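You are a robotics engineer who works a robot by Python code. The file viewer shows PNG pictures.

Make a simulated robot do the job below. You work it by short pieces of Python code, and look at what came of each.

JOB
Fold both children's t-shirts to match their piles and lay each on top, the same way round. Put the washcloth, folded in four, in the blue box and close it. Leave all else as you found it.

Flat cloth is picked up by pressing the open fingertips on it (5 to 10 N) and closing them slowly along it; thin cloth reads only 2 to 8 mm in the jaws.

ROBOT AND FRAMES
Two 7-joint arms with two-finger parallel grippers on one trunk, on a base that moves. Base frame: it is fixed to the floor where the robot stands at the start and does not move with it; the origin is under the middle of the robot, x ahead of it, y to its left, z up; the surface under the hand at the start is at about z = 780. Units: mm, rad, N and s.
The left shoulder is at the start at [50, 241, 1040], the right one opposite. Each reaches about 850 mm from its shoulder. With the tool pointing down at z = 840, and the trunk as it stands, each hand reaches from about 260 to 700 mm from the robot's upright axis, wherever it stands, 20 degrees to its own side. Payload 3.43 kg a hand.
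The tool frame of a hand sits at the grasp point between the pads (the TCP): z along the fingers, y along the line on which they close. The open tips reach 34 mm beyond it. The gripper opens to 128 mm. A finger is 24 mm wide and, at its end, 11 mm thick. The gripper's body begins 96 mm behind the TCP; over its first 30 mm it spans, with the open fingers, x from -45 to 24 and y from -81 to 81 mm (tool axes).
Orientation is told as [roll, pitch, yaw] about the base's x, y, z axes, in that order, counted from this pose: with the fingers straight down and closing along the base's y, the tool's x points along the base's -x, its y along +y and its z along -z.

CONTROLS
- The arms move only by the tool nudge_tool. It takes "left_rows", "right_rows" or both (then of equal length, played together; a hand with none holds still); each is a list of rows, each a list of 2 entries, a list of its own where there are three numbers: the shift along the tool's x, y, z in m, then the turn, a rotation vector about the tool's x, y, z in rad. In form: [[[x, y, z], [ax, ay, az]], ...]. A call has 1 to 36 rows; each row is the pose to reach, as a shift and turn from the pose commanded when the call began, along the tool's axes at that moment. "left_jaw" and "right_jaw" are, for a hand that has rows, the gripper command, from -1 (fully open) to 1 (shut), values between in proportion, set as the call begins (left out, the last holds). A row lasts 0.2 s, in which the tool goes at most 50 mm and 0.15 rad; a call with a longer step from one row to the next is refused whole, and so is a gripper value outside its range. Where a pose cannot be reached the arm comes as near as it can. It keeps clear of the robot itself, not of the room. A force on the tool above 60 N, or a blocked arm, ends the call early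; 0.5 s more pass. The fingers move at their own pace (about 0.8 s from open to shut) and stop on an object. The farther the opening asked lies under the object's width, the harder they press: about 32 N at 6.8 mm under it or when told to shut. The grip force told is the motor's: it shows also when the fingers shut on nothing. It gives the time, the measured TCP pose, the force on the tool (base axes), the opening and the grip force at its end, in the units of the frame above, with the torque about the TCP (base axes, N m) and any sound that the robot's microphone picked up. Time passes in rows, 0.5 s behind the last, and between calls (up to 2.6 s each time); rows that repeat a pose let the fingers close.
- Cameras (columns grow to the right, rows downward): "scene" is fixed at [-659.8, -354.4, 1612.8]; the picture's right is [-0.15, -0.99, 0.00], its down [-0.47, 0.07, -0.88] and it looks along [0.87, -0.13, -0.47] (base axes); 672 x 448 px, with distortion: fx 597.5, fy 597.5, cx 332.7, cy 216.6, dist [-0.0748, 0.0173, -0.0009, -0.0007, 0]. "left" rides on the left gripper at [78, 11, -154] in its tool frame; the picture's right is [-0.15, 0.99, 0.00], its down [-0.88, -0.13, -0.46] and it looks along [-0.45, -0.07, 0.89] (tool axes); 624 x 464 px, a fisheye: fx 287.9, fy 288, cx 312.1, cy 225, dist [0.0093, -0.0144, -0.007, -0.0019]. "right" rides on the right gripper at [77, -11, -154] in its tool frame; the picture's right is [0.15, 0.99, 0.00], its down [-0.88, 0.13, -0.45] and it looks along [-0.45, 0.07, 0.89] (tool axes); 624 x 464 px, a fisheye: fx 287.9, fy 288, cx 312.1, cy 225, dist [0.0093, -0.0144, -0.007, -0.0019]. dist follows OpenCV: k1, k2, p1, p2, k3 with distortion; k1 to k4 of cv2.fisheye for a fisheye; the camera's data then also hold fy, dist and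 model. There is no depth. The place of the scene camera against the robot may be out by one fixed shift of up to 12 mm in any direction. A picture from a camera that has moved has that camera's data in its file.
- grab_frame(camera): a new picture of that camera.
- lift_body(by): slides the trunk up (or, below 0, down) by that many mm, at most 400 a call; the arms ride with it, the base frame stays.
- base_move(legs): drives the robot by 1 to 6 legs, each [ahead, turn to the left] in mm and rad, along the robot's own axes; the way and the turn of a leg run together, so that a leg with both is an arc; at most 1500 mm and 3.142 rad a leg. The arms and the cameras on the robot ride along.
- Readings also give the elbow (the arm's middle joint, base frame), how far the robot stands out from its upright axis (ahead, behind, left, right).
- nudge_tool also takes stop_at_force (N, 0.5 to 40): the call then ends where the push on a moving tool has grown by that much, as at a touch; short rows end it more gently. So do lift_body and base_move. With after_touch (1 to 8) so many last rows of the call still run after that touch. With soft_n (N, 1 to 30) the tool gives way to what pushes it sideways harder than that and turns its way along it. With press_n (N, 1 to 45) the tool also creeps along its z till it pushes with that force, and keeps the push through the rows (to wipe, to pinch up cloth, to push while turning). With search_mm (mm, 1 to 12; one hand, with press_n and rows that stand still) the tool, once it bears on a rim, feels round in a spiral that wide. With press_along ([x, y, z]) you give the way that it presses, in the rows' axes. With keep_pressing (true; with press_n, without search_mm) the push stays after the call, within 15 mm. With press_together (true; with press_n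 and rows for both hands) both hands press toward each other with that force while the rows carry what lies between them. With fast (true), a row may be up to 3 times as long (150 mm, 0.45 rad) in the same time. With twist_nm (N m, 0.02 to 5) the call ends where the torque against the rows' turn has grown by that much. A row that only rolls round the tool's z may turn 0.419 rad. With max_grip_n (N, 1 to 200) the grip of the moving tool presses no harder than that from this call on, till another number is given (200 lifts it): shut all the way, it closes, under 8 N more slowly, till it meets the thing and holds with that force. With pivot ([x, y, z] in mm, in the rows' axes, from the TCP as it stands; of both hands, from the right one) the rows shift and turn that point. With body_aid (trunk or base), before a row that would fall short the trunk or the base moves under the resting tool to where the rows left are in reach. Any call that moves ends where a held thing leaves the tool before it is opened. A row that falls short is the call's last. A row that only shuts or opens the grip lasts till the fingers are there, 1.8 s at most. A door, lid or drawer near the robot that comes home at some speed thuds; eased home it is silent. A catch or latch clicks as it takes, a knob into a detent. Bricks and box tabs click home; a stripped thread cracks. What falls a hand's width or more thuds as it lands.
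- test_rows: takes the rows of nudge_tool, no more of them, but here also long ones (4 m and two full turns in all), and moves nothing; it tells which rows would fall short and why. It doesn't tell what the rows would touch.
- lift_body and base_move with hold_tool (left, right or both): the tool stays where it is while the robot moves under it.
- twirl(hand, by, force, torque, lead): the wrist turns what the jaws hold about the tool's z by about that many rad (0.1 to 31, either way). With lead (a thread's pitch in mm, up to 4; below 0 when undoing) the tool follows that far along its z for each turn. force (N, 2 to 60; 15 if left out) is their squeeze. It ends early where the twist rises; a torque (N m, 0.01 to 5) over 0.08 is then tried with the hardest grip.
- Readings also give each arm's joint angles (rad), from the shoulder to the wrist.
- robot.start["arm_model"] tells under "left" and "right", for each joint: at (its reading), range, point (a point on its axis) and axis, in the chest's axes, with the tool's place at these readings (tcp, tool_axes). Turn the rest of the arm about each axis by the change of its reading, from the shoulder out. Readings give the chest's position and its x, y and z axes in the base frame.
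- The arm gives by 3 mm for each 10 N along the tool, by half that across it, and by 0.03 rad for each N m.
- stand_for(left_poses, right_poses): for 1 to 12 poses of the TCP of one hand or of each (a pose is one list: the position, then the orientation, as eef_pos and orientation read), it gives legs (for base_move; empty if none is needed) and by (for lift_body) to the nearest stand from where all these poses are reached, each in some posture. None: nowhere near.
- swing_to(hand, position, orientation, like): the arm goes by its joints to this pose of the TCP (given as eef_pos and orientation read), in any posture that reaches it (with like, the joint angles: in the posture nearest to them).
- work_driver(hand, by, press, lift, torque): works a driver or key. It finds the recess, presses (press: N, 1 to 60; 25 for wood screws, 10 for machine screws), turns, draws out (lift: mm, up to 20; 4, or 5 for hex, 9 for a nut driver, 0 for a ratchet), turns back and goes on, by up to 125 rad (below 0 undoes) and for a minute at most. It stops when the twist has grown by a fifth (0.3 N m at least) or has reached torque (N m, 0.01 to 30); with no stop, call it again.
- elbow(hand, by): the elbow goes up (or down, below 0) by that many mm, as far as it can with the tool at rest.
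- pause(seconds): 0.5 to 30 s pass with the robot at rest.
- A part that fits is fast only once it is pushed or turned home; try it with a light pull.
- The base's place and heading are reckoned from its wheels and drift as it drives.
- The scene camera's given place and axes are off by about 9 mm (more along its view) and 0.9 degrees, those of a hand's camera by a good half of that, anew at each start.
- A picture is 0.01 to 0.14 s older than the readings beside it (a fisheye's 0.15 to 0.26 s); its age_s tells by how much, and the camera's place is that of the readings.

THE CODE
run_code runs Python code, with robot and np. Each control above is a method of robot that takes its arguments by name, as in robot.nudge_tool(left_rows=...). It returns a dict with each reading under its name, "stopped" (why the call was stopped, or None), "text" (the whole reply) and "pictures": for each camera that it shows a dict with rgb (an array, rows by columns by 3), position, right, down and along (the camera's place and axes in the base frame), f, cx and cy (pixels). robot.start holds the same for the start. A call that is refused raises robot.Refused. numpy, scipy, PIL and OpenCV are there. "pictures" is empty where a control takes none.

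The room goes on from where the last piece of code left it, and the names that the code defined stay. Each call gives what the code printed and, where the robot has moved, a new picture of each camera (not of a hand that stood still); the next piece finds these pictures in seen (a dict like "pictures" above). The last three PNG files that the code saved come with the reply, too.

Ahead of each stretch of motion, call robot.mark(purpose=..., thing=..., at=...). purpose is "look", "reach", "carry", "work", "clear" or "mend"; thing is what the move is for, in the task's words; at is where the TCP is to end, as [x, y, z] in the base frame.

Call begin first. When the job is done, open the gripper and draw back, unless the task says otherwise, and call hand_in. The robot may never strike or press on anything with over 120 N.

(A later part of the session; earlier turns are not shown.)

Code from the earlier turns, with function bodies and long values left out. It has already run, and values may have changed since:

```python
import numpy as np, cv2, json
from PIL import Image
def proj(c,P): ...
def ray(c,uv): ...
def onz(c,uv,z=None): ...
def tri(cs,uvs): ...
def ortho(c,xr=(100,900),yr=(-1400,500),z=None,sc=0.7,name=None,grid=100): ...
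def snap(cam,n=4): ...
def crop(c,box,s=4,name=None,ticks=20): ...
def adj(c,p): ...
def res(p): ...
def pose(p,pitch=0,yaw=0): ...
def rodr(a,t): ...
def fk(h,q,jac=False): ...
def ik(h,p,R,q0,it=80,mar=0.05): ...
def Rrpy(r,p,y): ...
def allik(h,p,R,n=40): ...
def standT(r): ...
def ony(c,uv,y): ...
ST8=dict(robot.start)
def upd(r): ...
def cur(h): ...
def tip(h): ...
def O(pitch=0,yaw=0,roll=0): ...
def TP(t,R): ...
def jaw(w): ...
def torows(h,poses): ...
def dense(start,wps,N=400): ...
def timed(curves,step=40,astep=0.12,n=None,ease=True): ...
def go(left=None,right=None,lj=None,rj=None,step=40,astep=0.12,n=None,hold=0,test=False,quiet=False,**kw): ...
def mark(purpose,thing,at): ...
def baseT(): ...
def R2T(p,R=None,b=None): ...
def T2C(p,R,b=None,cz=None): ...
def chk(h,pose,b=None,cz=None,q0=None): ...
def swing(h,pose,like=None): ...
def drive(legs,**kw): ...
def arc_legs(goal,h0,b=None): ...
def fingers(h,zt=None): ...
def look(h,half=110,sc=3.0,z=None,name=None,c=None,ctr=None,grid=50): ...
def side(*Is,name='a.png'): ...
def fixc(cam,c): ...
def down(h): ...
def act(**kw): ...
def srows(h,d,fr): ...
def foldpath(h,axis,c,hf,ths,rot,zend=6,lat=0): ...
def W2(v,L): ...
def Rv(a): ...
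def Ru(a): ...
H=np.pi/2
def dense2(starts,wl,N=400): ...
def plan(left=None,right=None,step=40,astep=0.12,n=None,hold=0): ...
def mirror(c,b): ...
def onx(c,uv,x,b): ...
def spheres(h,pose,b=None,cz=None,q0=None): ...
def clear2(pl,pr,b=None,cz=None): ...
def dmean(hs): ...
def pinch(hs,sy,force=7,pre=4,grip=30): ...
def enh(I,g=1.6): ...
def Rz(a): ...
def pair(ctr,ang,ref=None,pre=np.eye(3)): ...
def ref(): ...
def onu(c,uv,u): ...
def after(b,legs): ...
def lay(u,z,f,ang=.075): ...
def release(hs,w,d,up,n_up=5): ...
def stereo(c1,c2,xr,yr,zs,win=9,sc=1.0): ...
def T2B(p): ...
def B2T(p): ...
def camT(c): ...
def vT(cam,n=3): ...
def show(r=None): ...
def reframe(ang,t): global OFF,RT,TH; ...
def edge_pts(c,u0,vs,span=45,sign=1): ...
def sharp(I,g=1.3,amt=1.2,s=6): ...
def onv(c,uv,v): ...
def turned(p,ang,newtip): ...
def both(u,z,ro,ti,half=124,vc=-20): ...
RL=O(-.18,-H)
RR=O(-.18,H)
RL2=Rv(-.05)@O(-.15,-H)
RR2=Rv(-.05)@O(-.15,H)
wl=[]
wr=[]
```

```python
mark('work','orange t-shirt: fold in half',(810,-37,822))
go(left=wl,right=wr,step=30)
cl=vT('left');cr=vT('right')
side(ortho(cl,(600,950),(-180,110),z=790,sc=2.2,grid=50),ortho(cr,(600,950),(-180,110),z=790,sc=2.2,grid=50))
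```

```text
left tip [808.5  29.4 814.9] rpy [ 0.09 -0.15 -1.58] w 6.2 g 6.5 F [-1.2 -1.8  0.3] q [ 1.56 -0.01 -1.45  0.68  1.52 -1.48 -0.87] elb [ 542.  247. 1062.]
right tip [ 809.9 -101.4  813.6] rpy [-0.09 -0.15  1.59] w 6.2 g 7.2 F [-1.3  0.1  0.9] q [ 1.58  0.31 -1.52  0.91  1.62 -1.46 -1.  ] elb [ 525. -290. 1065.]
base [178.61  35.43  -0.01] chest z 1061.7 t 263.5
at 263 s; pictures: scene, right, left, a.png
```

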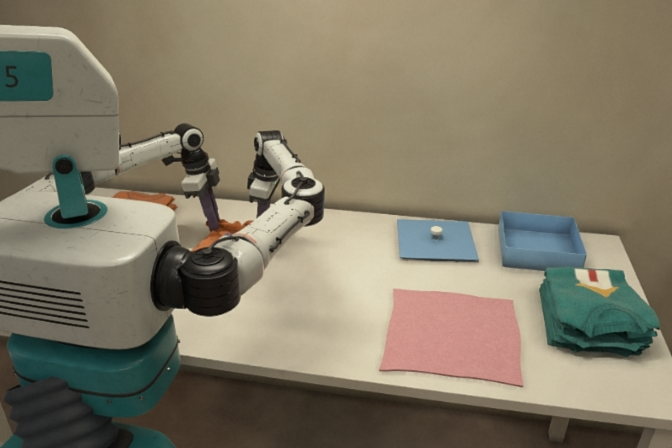

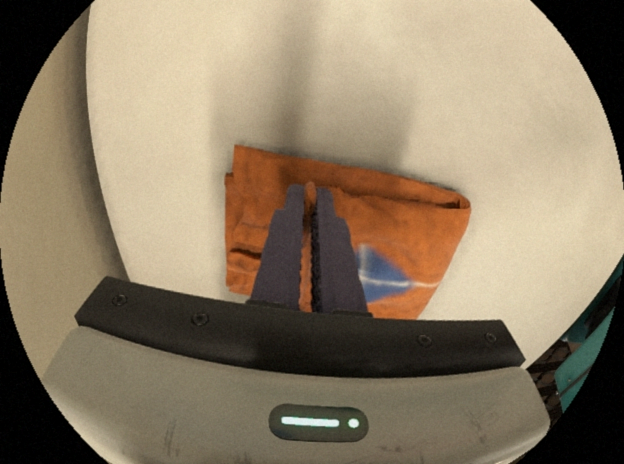

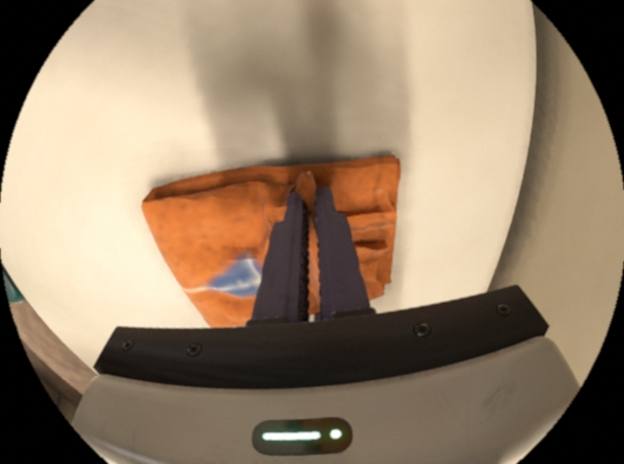

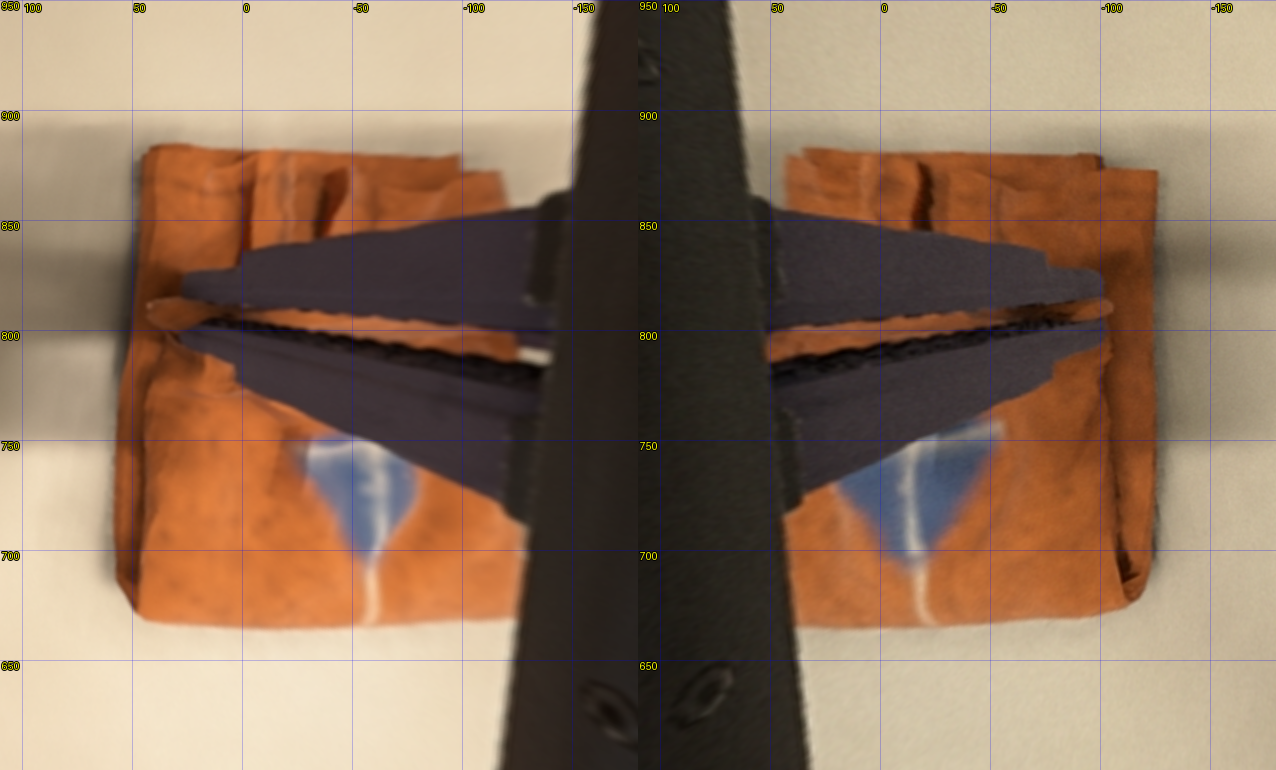

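```python
RL3=Rv(-.08)@O(-.15,-H);RR3=Rv(-.08)@O(-.15,H)
mark('clear','orange t-shirt',(692,-35,850))
up={'left':[TP((808,30,865),cur('left')[1]),TP((755,30,878),RL3),TP((692,30,845),RL3)],
    'right':[TP((809,-100,865),cur('right')[1]),TP((755,-100,878),RR3),TP((692,-100,845),RR3)]}
r=release(['left','right'],54,(6,0,0),up)
cl=vT('left');cr=vT('right')
side(look('left',150,2.2,z=790,c=cl,ctr=(770,-35)),look('right',150,2.2,z=790,c=cr,ctr=(770,-35)))
```

```text
left tip [692.2  30.  845.2] rpy [ 0.08 -0.15 -1.58] w 53.8 g 0.0 F [ 0.3 -0.5  1.5] q [ 1.61  0.29 -1.46  1.44  1.57 -1.52 -0.4 ] elb [ 536.  338. 1074.]
right tip [ 692.1 -100.   844.5] rpy [-0.08 -0.15  1.58] w 54.2 g 0.1 F [ 0.9 -1.1 -1. ] q [ 1.65  0.62 -1.52  1.61  1.65 -1.49 -0.6 ] elb [ 487. -375. 1083.]
base [178.7   35.46  -0.01] chest z 1061.3 t 266.4
at 266 s; pictures: scene, right, left, a.png
```

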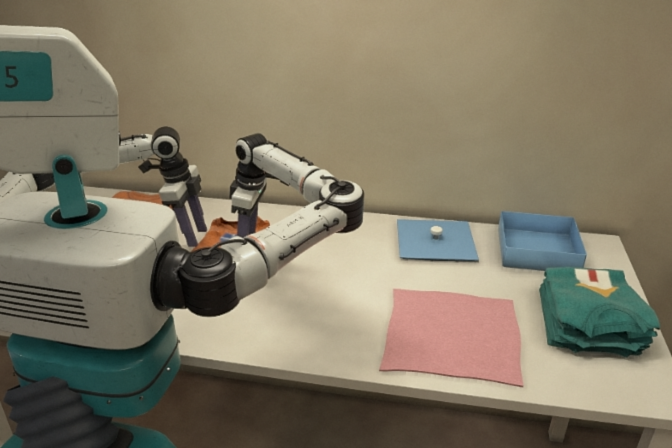

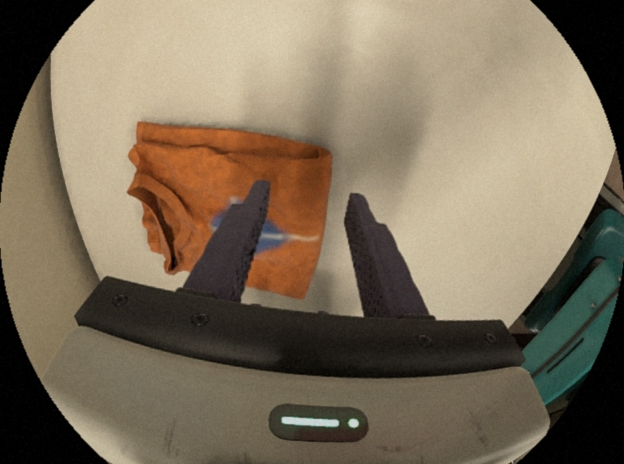

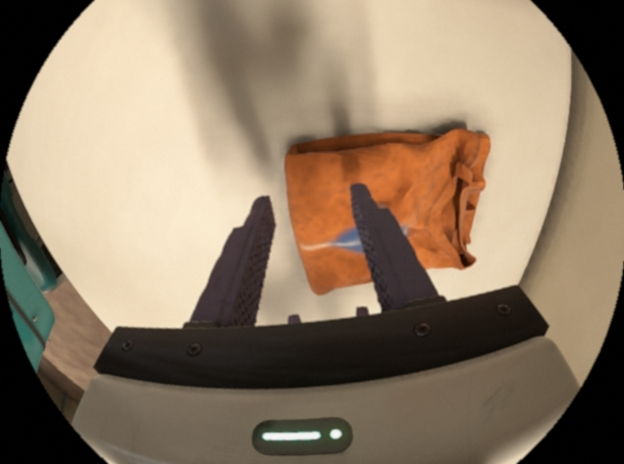

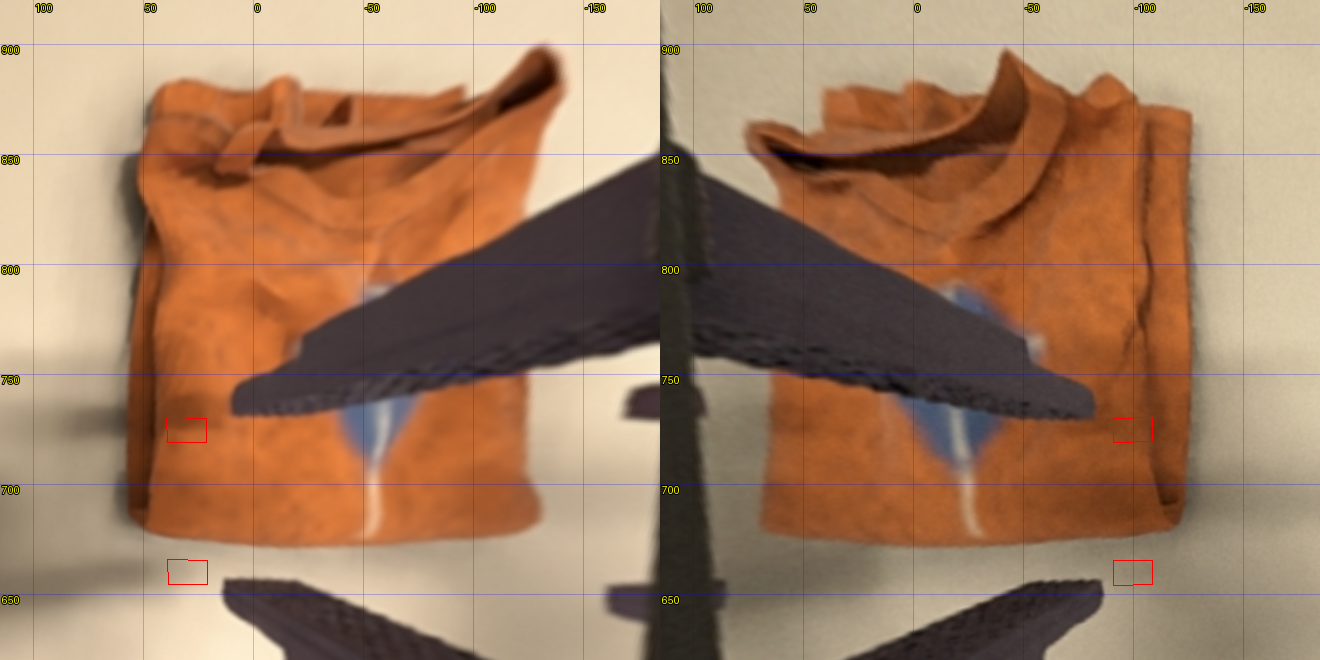

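```python
print(ST8.keys())
print({k:ST8[k] for k in ST8 if 'stand' in k or 'out' in k or 'extent' in k})
print(r['text'][-900:])
REF0=(np.array([0,63,0.]),O(-.15,-H),np.array([0,-63,0.]),O(-.15,H))
def pp(u,v,z,a,ang=.06): return pair((u,v,z),0,REF0,pre=Rz(ang)@Rv(a))
for b in [(172,35,.3),(172,35,.38),(172,35,.45),(175,200,.15),(175,290,.06)]:
    print('base',b)
    for u,v,z,a in [(968,316,1000,-.9),(968,316,1000,-1.2),(900,312,940,-.8),(795,305,835,-.3),(795,305,835,-.5)]:
        L,R_=pp(u,v,z,a);print('  ',u,a,clear2(L,R_,np.array(b),1062))
```

```text
dict_keys(['stopped', 'text', 'time_s', 'left_eef_pos', 'left_orientation', 'left_contact_force', 'left_moment', 'left_grip_width', 'left_grasp_force', 'left_joint angles', 'left_elbow', 'right_eef_pos', 'right_orientation', 'right_contact_force', 'right_moment', 'right_grip_width', 'right_grasp_force', 'right_joint angles', 'right_elbow', 'trunk travel left (down, up)', 'robot x, y, heading', 'stands out', 'chest position', 'chest axes', 'pictures', 'arm_model', "left joints allow a turn about the tool's z of", "right joints allow a turn about the tool's z of", 'left_mean force', 'right_mean force'])
{'stands out': [570.0, 280.0, 370.0, 470.0], "left joints allow a turn about the tool's z of": [2.443, -3.316], "right joints allow a turn about the tool's z of": [3.665, -2.269]}
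t_force: [0.1, -0.6, 1.5]
left_moment: [0.01, 0.11, 0.22]
left_grip_width: 53.8
left_grasp_force: 0.0
left_joint angles: [1.607, 0.286, -1.463, 1.443, 1.573, -1.522, -0.396]
left_elbow: [592.0, 147.0, 1074.0]
right_eef_pos: [592.6, -321.2, 878.0]
right_orientation: [-0.084, -0.147, 1.253]
right_contact_force: [0.5, -1.3, -1.0]
right_moment: [0.13, 0.15, 0.13]
right_grip_width: 54.2
right_grasp_force: 0.1
right_joint angles: [1.648, 0.618, -1.524, 1.606, 1.653, -1.492, -0.602]
right_elbow: [313.0, -511.0, 1083.0]
left joints allow a turn about the tool's z of: [2.443, -3.316]
right joints allow a turn about the tool's z of: [3.665, -2.269]
trunk travel left (down, up): [-233.0, 168.0]
robot x, y, heading: [155.4, -22.3, -0.346]
stands out: [570.0, 280.0, 370.0, 470.0]
chest position: [155.3, -24.3, 1061.3]
chest axes: [[0.9406, -0.3396, 0.0], [0.3396, 0.9406, 0.0001], [-0.0001, 0.0, 1.0]]
base (172, 35, 0.3)
   968 -0.9 clear 76 (17,26) L [ 1.73  0.1  -1.6   0.38  1.8  -0.81 -1.64] 20 R [ 1.75 -0.35 -1.93  0.08  1.58 -0.92 -0.92] 5 lowest 1021
   968 -1.2 clear 76 (17,26) L [ 1.78  0.27 -1.98  0.78  1.8  -0.28 -1.34] 0 R [ 1.91 -0.12 -2.26  0.8   1.06 -0.76  0.01] 0 lowest 974
   900 -0.8 clear 76 (17,26) L [ 1.76  0.33 -1.76  0.86  1.73 -0.78 -1.34] 0 R [ 1.89 -0.05 -2.03  0.86  1.42 -0.97 -0.33] 0 lowest 975
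   795 -0.3 clear 76 (20,23) L [ 1.7   0.31 -1.77  0.82  1.84 -1.21 -1.36] 0 R [ 1.76 -0.03 -1.88  0.83  1.72 -1.2  -0.49] 0 lowest 934
   795 -0.5 clear 76 (14,29) L [ 1.74  0.5  -1.85  1.2   1.71 -0.93 -1.16] 0 R [ 1.83  0.03 -1.99  1.14  1.51 -1.05 -0.19] 0 lowest 911
base (172, 35, 0.38)
   968 -0.9 clear 76 (17,26) L [ 1.7  -0.13 -1.49  0.08  1.85 -0.85 -1.85] 46 R [ 1.87 -0.05 -2.02  0.55  1.46 -0.93 -0.56] 0 lowest 1021
   968 -1.2 clear 76 (17,26) L [ 1.67  0.09 -1.73  0.53  1.87 -0.38 -1.64] 0 R [ 1.97  0.01 -2.29  0.97  1.   -0.81  0.11] 0 lowest 974
   900 -0.8 clear 76 (17,26) L [ 1.72  0.15 -1.69  0.65  1.77 -0.82 -1.48] 0 R [ 1.94  0.09 -2.06  1.02  1.38 -0.98 -0.23] 0 lowest 975
   795 -0.3 clear 76 (20,23) L [ 1.67  0.12 -1.73  0.59  1.86 -1.25 -1.47] 0 R [ 1.79  0.12 -1.91  1.    1.7  -1.18 -0.4 ] 0 lowest 934
   795 -0.5 clear 76 (14,29) L [ 1.7   0.36 -1.8   1.06  1.73 -0.95 -1.23] 0 R [ 1.86  0.15 -2.02  1.26  1.48 -1.05 -0.11] 0 lowest 911
base (172, 35, 0.45)
   968 -0.9 clear 76 (17,26) L [ 1.68 -0.21 -1.46  0.08  1.83 -0.83 -1.85] 67 R [ 1.93  0.1  -2.06  0.77  1.4  -0.94 -0.43] 0 lowest 1021
   968 -1.2 clear 76 (17,26) L [ 1.62 -0.21 -1.35  0.08  1.93 -0.51 -2.12] 5 R [ 2.01  0.12 -2.32  1.1   0.95 -0.85  0.18] 0 lowest 974
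   900 -0.8 clear 76 (17,26) L [ 1.69 -0.06 -1.61  0.34  1.83 -0.87 -1.68] 0 R [ 1.98  0.2  -2.1   1.14  1.34 -1.   -0.15] 0 lowest 975
   795 -0.3 clear 76 (20,23) L [ 1.63 -0.17 -1.69  0.13  1.89 -1.32 -1.7 ] 1 R [ 1.82  0.24 -1.93  1.12  1.68 -1.17 -0.32] 0 lowest 934
   795 -0.5 clear 76 (14,29) L [ 1.67  0.22 -1.76  0.93  1.76 -0.97 -1.31] 0 R [ 1.89  0.26 -2.05  1.36  1.46 -1.06 -0.04] 0 lowest 911
base (175, 200, 0.15)
   968 -0.9 clear 76 (17,26) L [ 1.87  0.17 -1.85  0.82  1.56 -0.76 -0.96] 0 R [ 1.94  0.14 -1.97  0.91  1.43 -0.83 -0.6 ] 0 lowest 1021
   968 -1.2 clear 76 (17,26) L [ 1.97  0.25 -2.18  1.19  0.83 -0.46 -0.05] 0 R [ 2.03  0.17 -2.25  1.24  0.82 -0.68  0.15] 0 lowest 974
   900 -0.8 clear 76 (17,26) L [ 1.92  0.34 -1.95  1.24  1.44 -0.77 -0.66] 0 R [ 1.98  0.26 -2.02  1.28  1.33 -0.87 -0.32] 0 lowest 975
   795 -0.3 clear 76 (20,23) L [ 1.78  0.34 -1.84  1.21  1.73 -1.14 -0.83] 0 R [ 1.82  0.28 -1.88  1.26  1.69 -1.14 -0.53] 0 lowest 934
   795 -0.5 clear 76 (14,29) L [ 1.85  0.44 -1.96  1.49  1.5  -0.92 -0.57] 0 R [ 1.89  0.33 -2.    1.52  1.44 -0.97 -0.24] 0 lowest 911
base (175, 290, 0.06)
   968 -0.9 clear 76 (17,26) L [ 1.92  0.13 -1.93  0.9   1.46 -0.8  -0.7 ] 0 R [ 1.93  0.24 -1.93  0.99  1.46 -0.78 -0.73] 0 lowest 1021
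   968 -1.2 clear 76 (17,26) L [ 2.01  0.17 -2.22  1.23  0.8  -0.61  0.11] 0 R [ 2.02  0.29 -2.22  1.31  0.76 -0.58  0.09] 0 lowest 974
   900 -0.8 clear 76 (17,26) L [ 1.96  0.26 -2.    1.28  1.36 -0.83 -0.42] 0 R [ 1.97  0.37 -2.01  1.35  1.35 -0.81 -0.47] 0 lowest 975
   795 -0.3 clear 76 (20,23) L [ 1.8   0.28 -1.86  1.26  1.7  -1.13 -0.62] 0 R [ 1.82  0.39 -1.87  1.33  1.7  -1.12 -0.67] 0 lowest 934
   795 -0.5 clear 76 (14,29) L [ 1.88  0.34 -1.98  1.52  1.45 -0.95 -0.34] 0 R [ 1.89  0.46 -2.    1.59  1.45 -0.93 -0.4 ] 0 lowest 911
at 266 s; pictures: none, as the robot has not moved
```

```python
mark('reach','orange t-shirt: fold end',(697,-32,788))
go(left=[TP((697,29,791),RL3)],right=[TP((698,-95,791),RR3)],step=20,quiet=True)
print(tip('left'),tip('right'),ST8['left_contact_force'],ST8['right_contact_force'])
mark('work','orange t-shirt: pinch the fold end',(712,-32,786))
r=pinch(['left','right'],[15,-15],force=8)
cl=vT('left');cr=vT('right')
side(look('left',150,2.2,z=790,c=cl,ctr=(770,-35)),look('right',150,2.2,z=790,c=cr,ctr=(770,-35)))
```

```text
[697.12  28.1  790.89] [697.97 -95.3  791.38] [-0.9, 0.7, 2.5] [-0.5, -0.2, 0.3]
pressed [('left', 787.6, 4.9), ('right', 784.4, 6.5)]
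left tip [711.8  27.2 788.9] rpy [ 0.08 -0.15 -1.59] w 7.8 g 30.7 F [-2.3 -2.4  8.7] q [ 1.51  0.25 -1.5   1.34  1.5  -1.44 -0.48] elb [ 539.  328. 1043.]
right tip [713.  -94.1 786. ] rpy [-0.08 -0.15  1.58] w 8.2 g 25.6 F [-0.3  1.4  8.4] q [ 1.53  0.57 -1.55  1.51  1.57 -1.4  -0.66] elb [ 495. -362. 1052.]
base [178.7   35.46  -0.01] chest z 1061.4 t 271.1
at 271 s; pictures: scene, right, left, a.png
```

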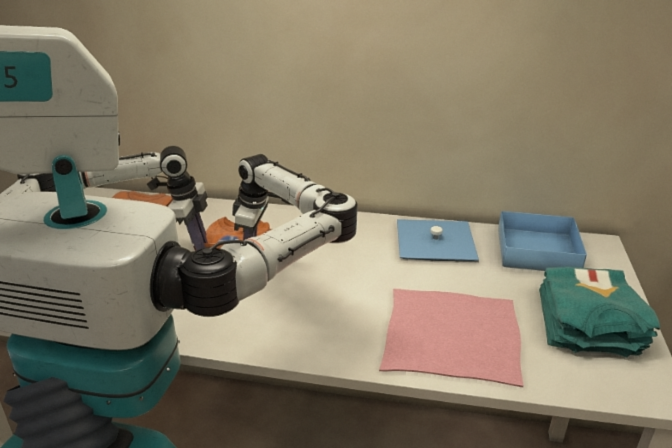

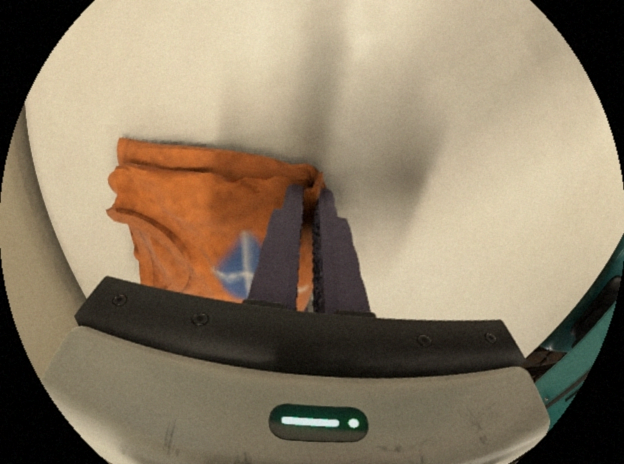

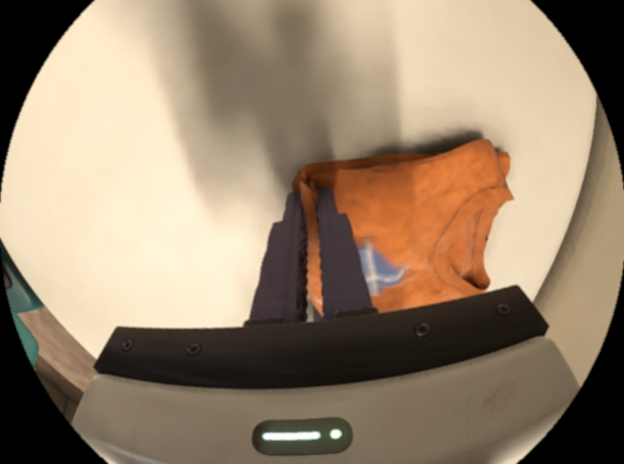

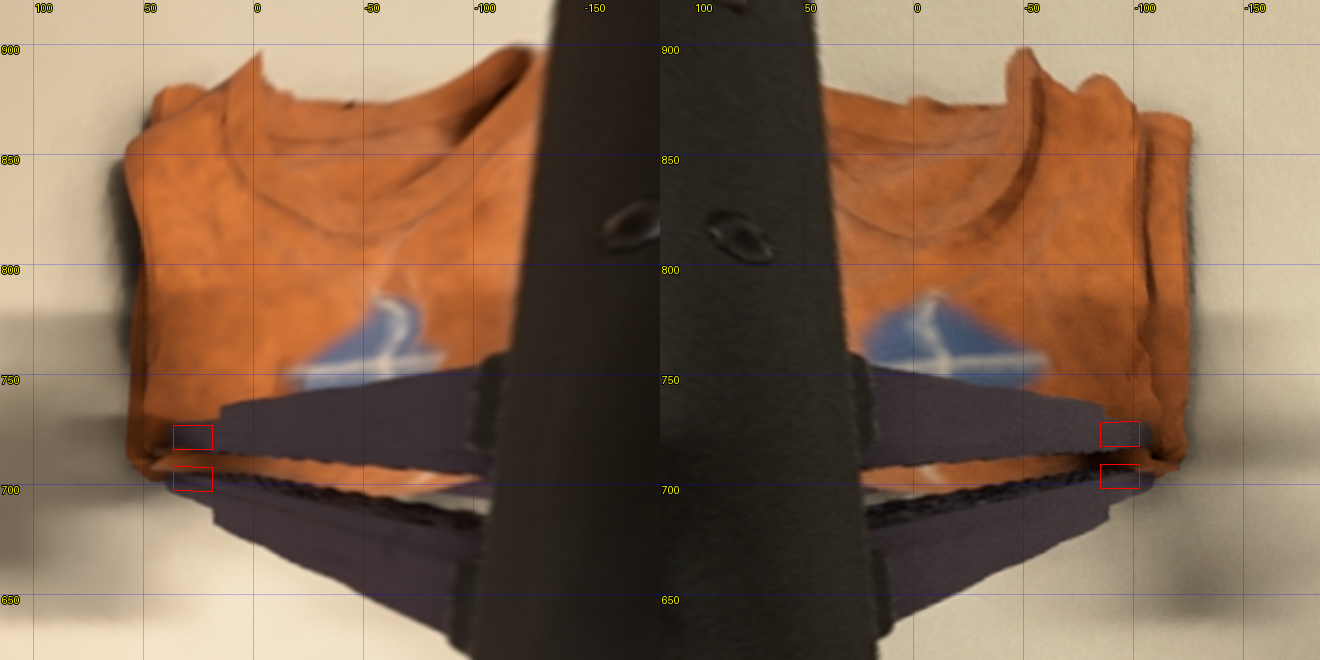

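```python
REF0=(np.array([0,61.5,0.]),O(-.15,-H),np.array([0,-61.5,0.]),O(-.15,H))
W=[pp(u,-33,z,a,0) for u,z,a in [(722,840,-.17),(765,925,-.4),(810,1000,-.65),(825,1045,-.8)]]
print(clear2(*W[-1]))
mark('carry','orange t-shirt',(825,-33,1045))
go(left=[w[0] for w in W],right=[w[1] for w in W],step=30)
cl=vT('left');cr=vT('right');cs=vT('scene')
Image.fromarray(cs['rgb']).crop((100,80,380,300)).resize((1120,880),Image.LANCZOS).save('a.png')
```

```text
clear 73 (14,29) L [ 2.18  0.25 -1.87  1.45  1.46 -1.08 -0.32] 0 R [ 2.2   0.59 -1.9   1.63  1.48 -1.02 -0.52] 0 lowest 1080
left tip [ 826.8   29.7 1040.3] rpy [ 0.8  -0.11 -1.68] w 7.4 g 29.2 F [-0.9 -0.8 -0.8] q [ 1.87  0.29 -1.45  1.46  1.16 -1.37 -0.41] elb [ 523.  338. 1153.]
right tip [ 827.2  -94.9 1039.7] rpy [-0.8  -0.11  1.68] w 7.8 g 25.0 F [-0.1  1.2 -0.2] q [ 1.86  0.61 -1.44  1.62  1.24 -1.29 -0.59] elb [ 477. -375. 1139.]
base [178.7   35.46  -0.01] chest z 1061.7 t 274.1
at 276 s; pictures: scene, right, left, a.png
```

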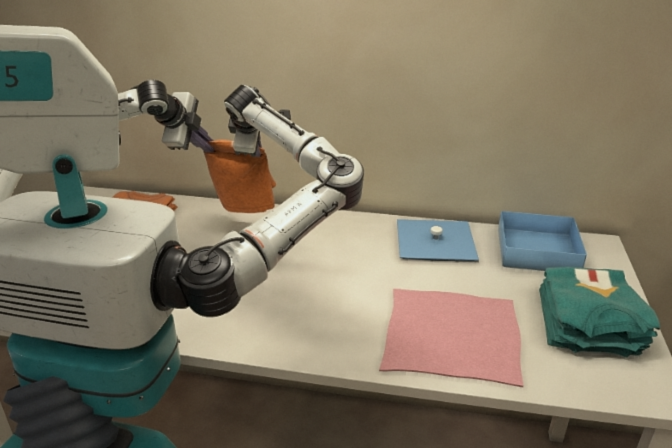

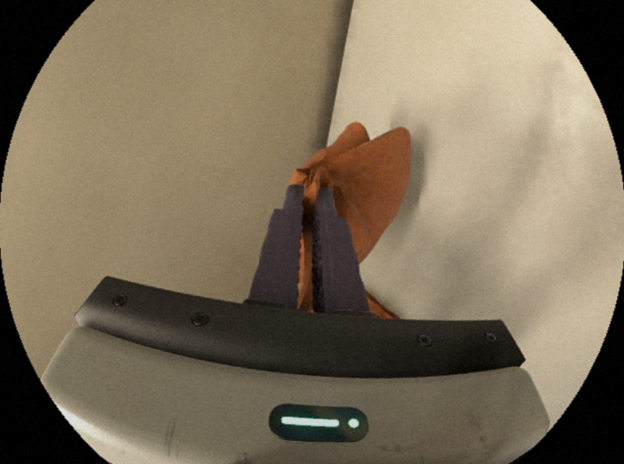

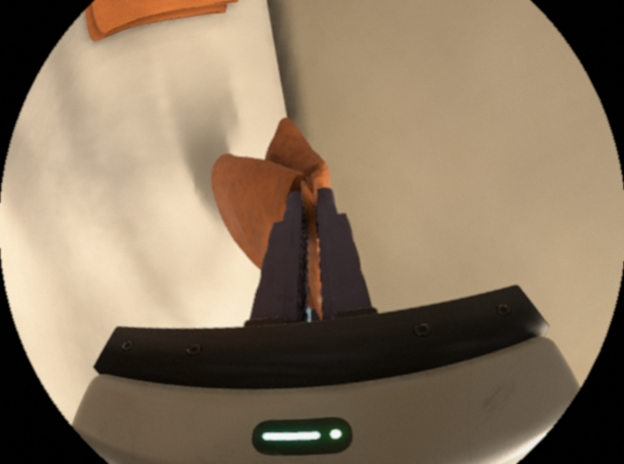

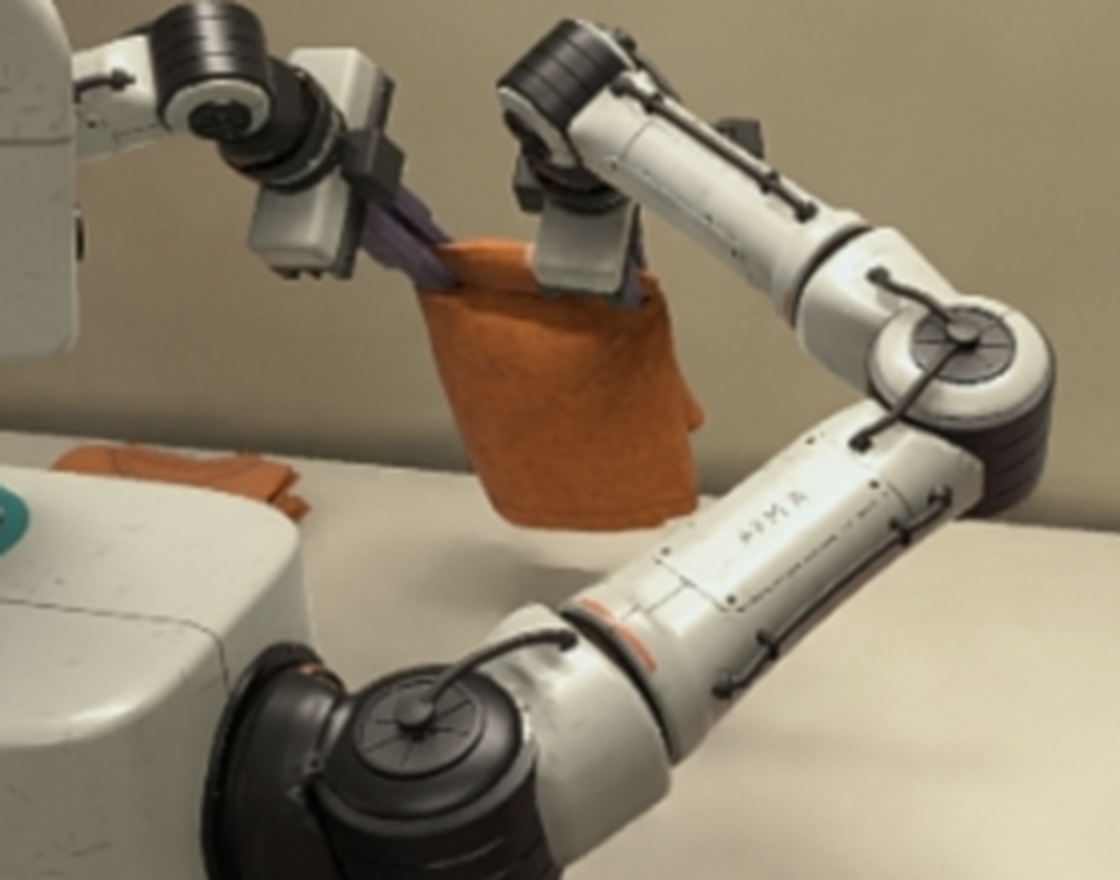

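```python
print('hem L',tri([cl,cs],[(222,155),(226,209)]))
print('hem R',tri([cr,cs],[(405,129),(273,208)]))
print('sh R',tri([cr,cs],[(358,123),(275.7,186)]))
print('sh L',onv(cl,(286,119),52) if True else 0)
mark('carry','orange t-shirt',(792,170,1040))
r=drive([[-4,.31]])
cl=vT('left');cr=vT('right');cs=vT('scene')
side(ortho(cl,(700,1050),(150,480),z=815,sc=2,grid=50),ortho(cr,(700,1050),(150,480),z=815,sc=2,grid=50))
```

```text
hem L (array([870.67,  16.97, 834.81]), [0.9627760537906777, 0.9627760537905543])
hem R (array([ 854.96, -126.43,  861.88]), [0.42104568427009104, 0.42104568427007655])
sh R (array([ 886.62, -126.24,  913.63]), [1.52133630801014, 1.5213363080102145])
sh L [[928.16  52.   908.06]]
left tip [ 794.2  226.4 1040.5] rpy [ 0.8  -0.1  -1.37] w 7.4 g 29.1 F [-0.7 -0.2 -0.1] q [ 1.87  0.29 -1.44  1.46  1.16 -1.37 -0.41] elb [ 411.  428. 1153.]
right tip [ 831.5  107.6 1039.6] rpy [-0.8  -0.11  1.99] w 7.8 g 24.5 F [-0.6  0.9 -1.7] q [ 1.86  0.61 -1.44  1.62  1.24 -1.29 -0.59] elb [ 583. -265. 1139.]
base [176.25  33.67   0.29] chest z 1061.8 t 277.3
at 278 s; pictures: scene, right, left, a.png
```

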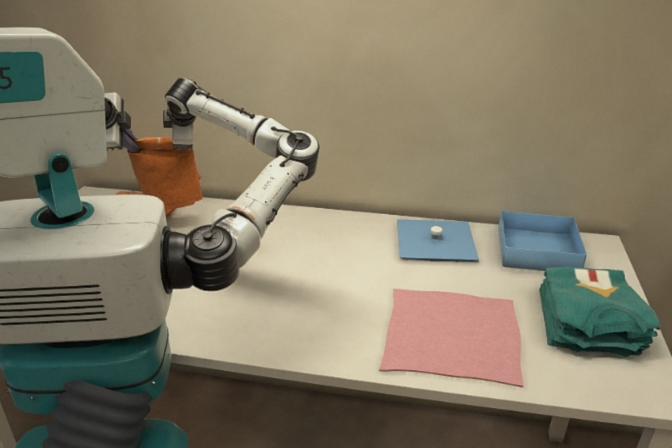

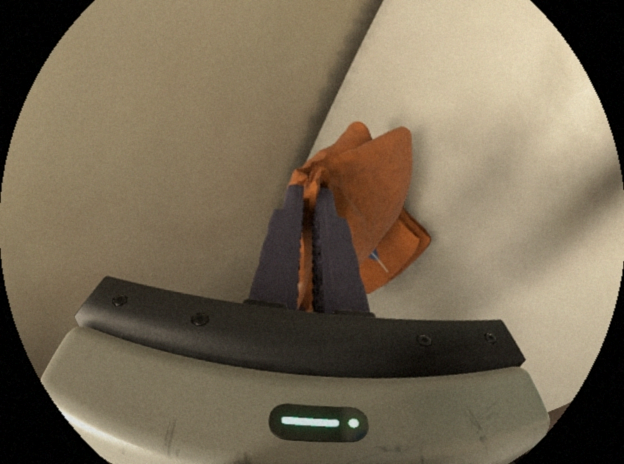

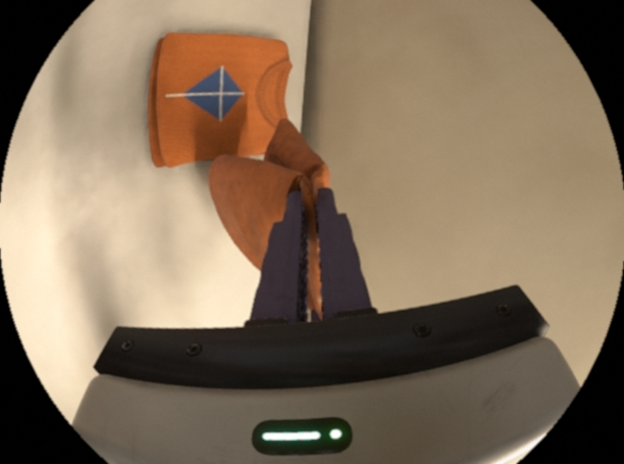

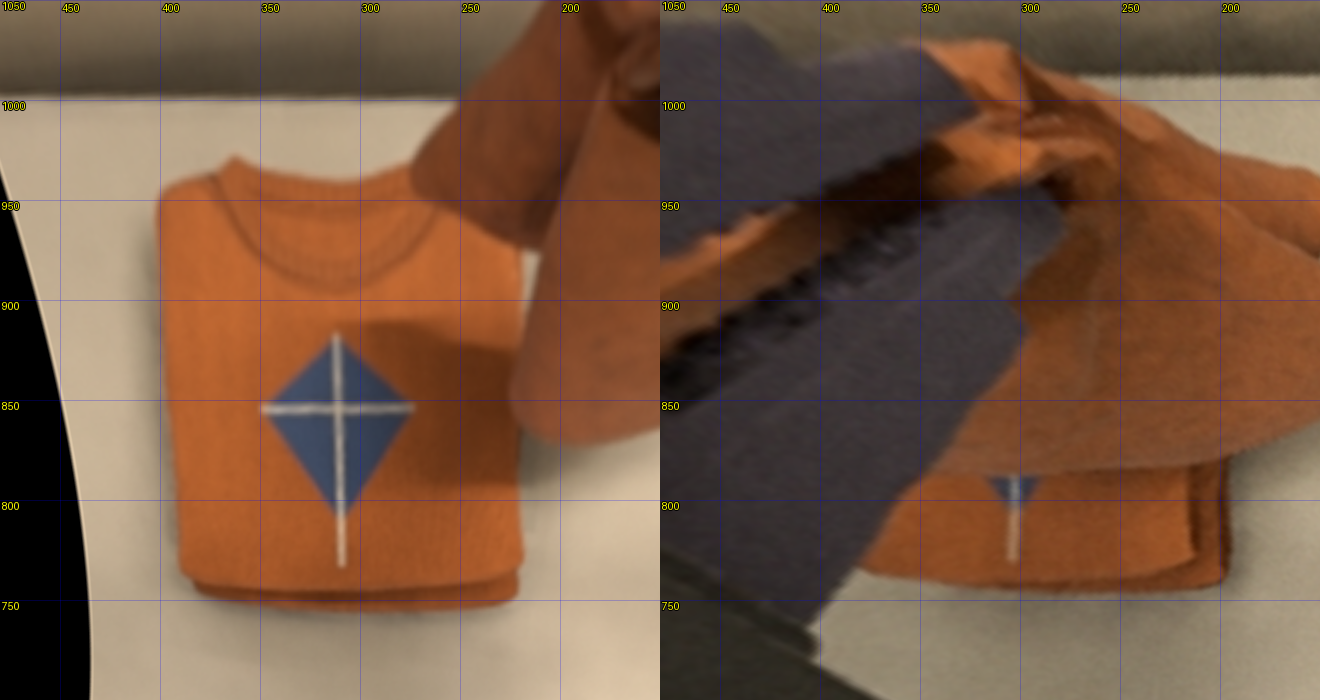

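```python
W=[pp(880,255,1045,-.87,.15),pp(935,311,1025,-.92,.035)]
print(clear2(*W[-1]))
go(left=[w[0] for w in W],right=[w[1] for w in W],step=30,test=True)
mark('carry','orange t-shirt',(935,311,1025))
go(left=[w[0] for w in W],right=[w[1] for w in W],step=25)
cl=vT('left');cr=vT('right');cs=vT('scene')
side(ortho(cl,(700,1050),(150,480),z=812,sc=2,grid=50),ortho(cr,(700,1050),(150,480),z=812,sc=2,grid=50))
Image.fromarray(cs['rgb']).crop((60,90,260,240)).resize((1000,750),Image.LANCZOS).save('b.png')
```

```text
clear 73 (17,26) L [ 1.81  0.25 -1.67  0.64  1.79 -0.81 -1.52] 0 R [ 1.94 -0.15 -2.    0.63  1.44 -0.98 -0.47] 0 lowest 1043
9 rows: every row is in reach
left tip [ 932.2  372.1 1024.7] rpy [ 0.92 -0.09 -1.65] w 7.4 g 29.2 F [-2.4 -1.9  1.5] q [ 1.69  0.22 -1.25  0.63  1.41 -0.94 -1.51] elb [ 430.  414. 1104.]
right tip [ 936.6  249.6 1024.7] rpy [-0.92 -0.09  1.73] w 7.8 g 24.0 F [-1.1  0.2 -0.7] q [ 1.79 -0.12 -1.52  0.62  0.98 -1.14 -0.54] elb [ 562.  -43. 1129.]
base [176.25  33.67   0.29] chest z 1061.7 t 280.9
at 282 s; pictures: scene, right, left, a.png, b.png
```

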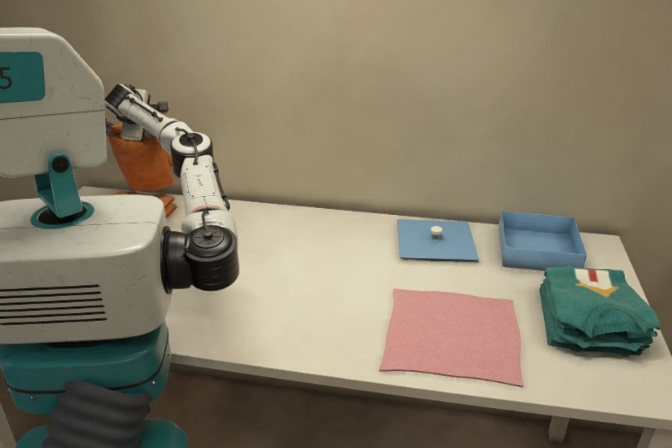

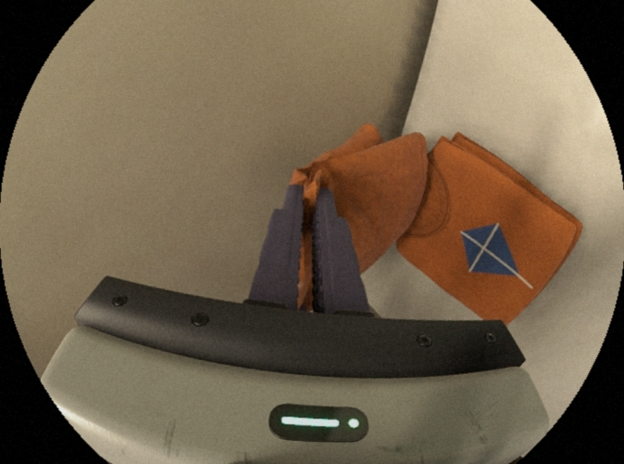

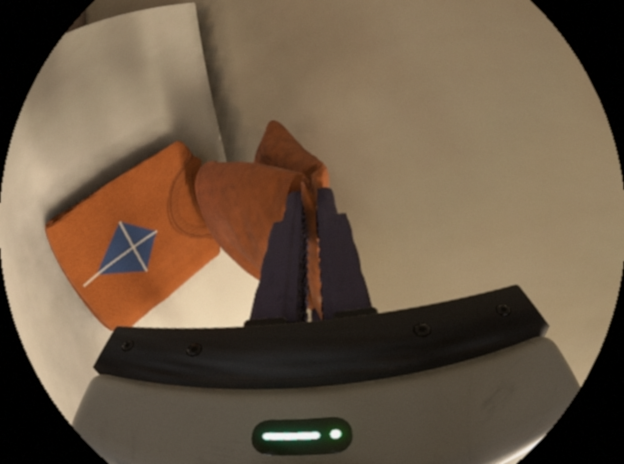

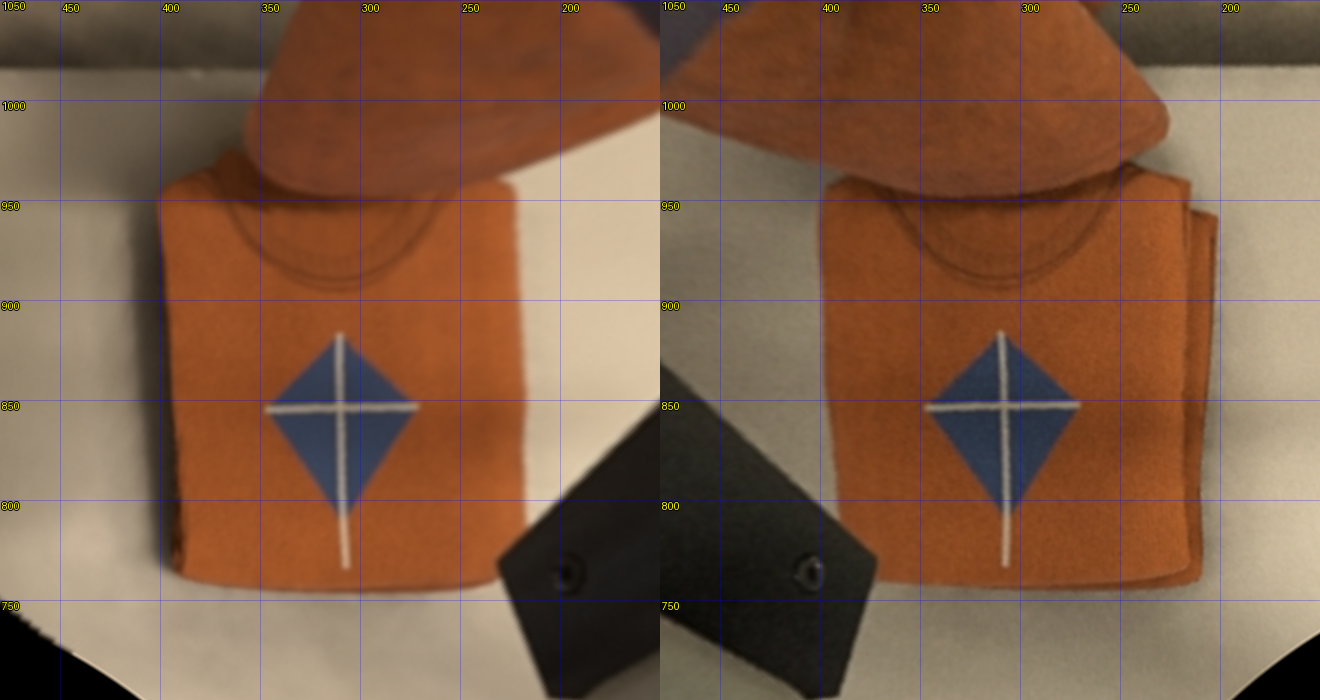

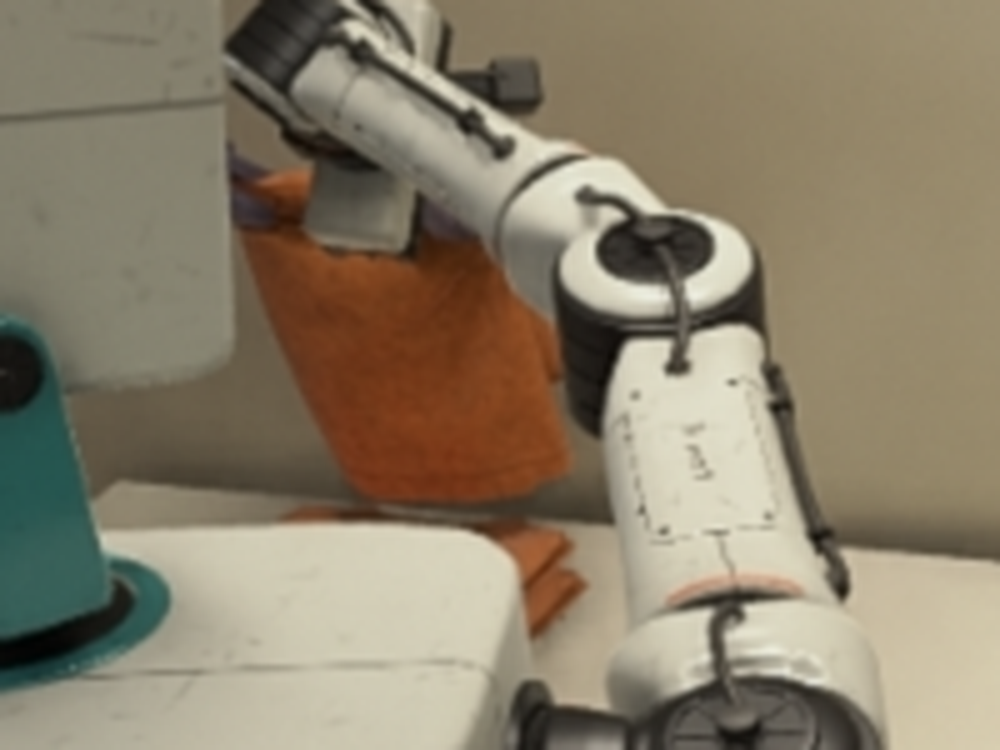

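```python
path=[(946,1010,-.98),(938,996,-.97),(905,980,-.9),(860,950,-.8),(820,905,-.7),(795,862,-.62),(786,832,-.58)]
W=[pp(u,311-(946-u)*.03,z,a,.03) for u,z,a in path]
print(clear2(*W[0]));print(clear2(*W[-1]))
go(left=[w[0] for w in W],right=[w[1] for w in W],step=20,test=True)
mark('carry','orange t-shirt: lay on its pile',(786,306,832))
go(left=[w[0] for w in W],right=[w[1] for w in W],step=20)
cl=vT('left');cr=vT('right');cs=vT('scene')
side(ortho(cl,(700,1050),(150,480),z=822,sc=2,grid=50),ortho(cr,(700,1050),(150,480),z=822,sc=2,grid=50))
```

```text
clear 73 (14,29) L [ 1.78  0.26 -1.69  0.68  1.78 -0.7  -1.51] 0 R [ 1.92 -0.14 -2.07  0.68  1.36 -0.92 -0.36] 0 lowest 1018
clear 73 (14,29) L [ 1.77  0.61 -1.91  1.37  1.63 -0.8  -1.09] 0 R [ 1.87 -0.01 -2.05  1.25  1.41 -1.03  0.01] 0 lowest 898
15 rows: every row is in reach
left tip [785.3 368.6 834.7] rpy [ 0.6  -0.12 -1.63] w 7.4 g 29.1 F [ 0.2 -2.1  6.4] q [ 1.47  0.63 -1.43  1.37  1.34 -1.04 -1.12] elb [ 356.  514. 1038.]
right tip [789.1 245.9 832.1] rpy [-0.59 -0.13  1.69] w 7.4 g 24.2 F [-0.7  0.7  1.9] q [ 1.57  0.07 -1.6   1.24  1.02 -1.32 -0.1 ] elb [ 592.  -96. 1062.]
base [176.25  33.67   0.29] chest z 1061.5 t 285.7
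at 286 s; pictures: scene, right, left, a.png
```

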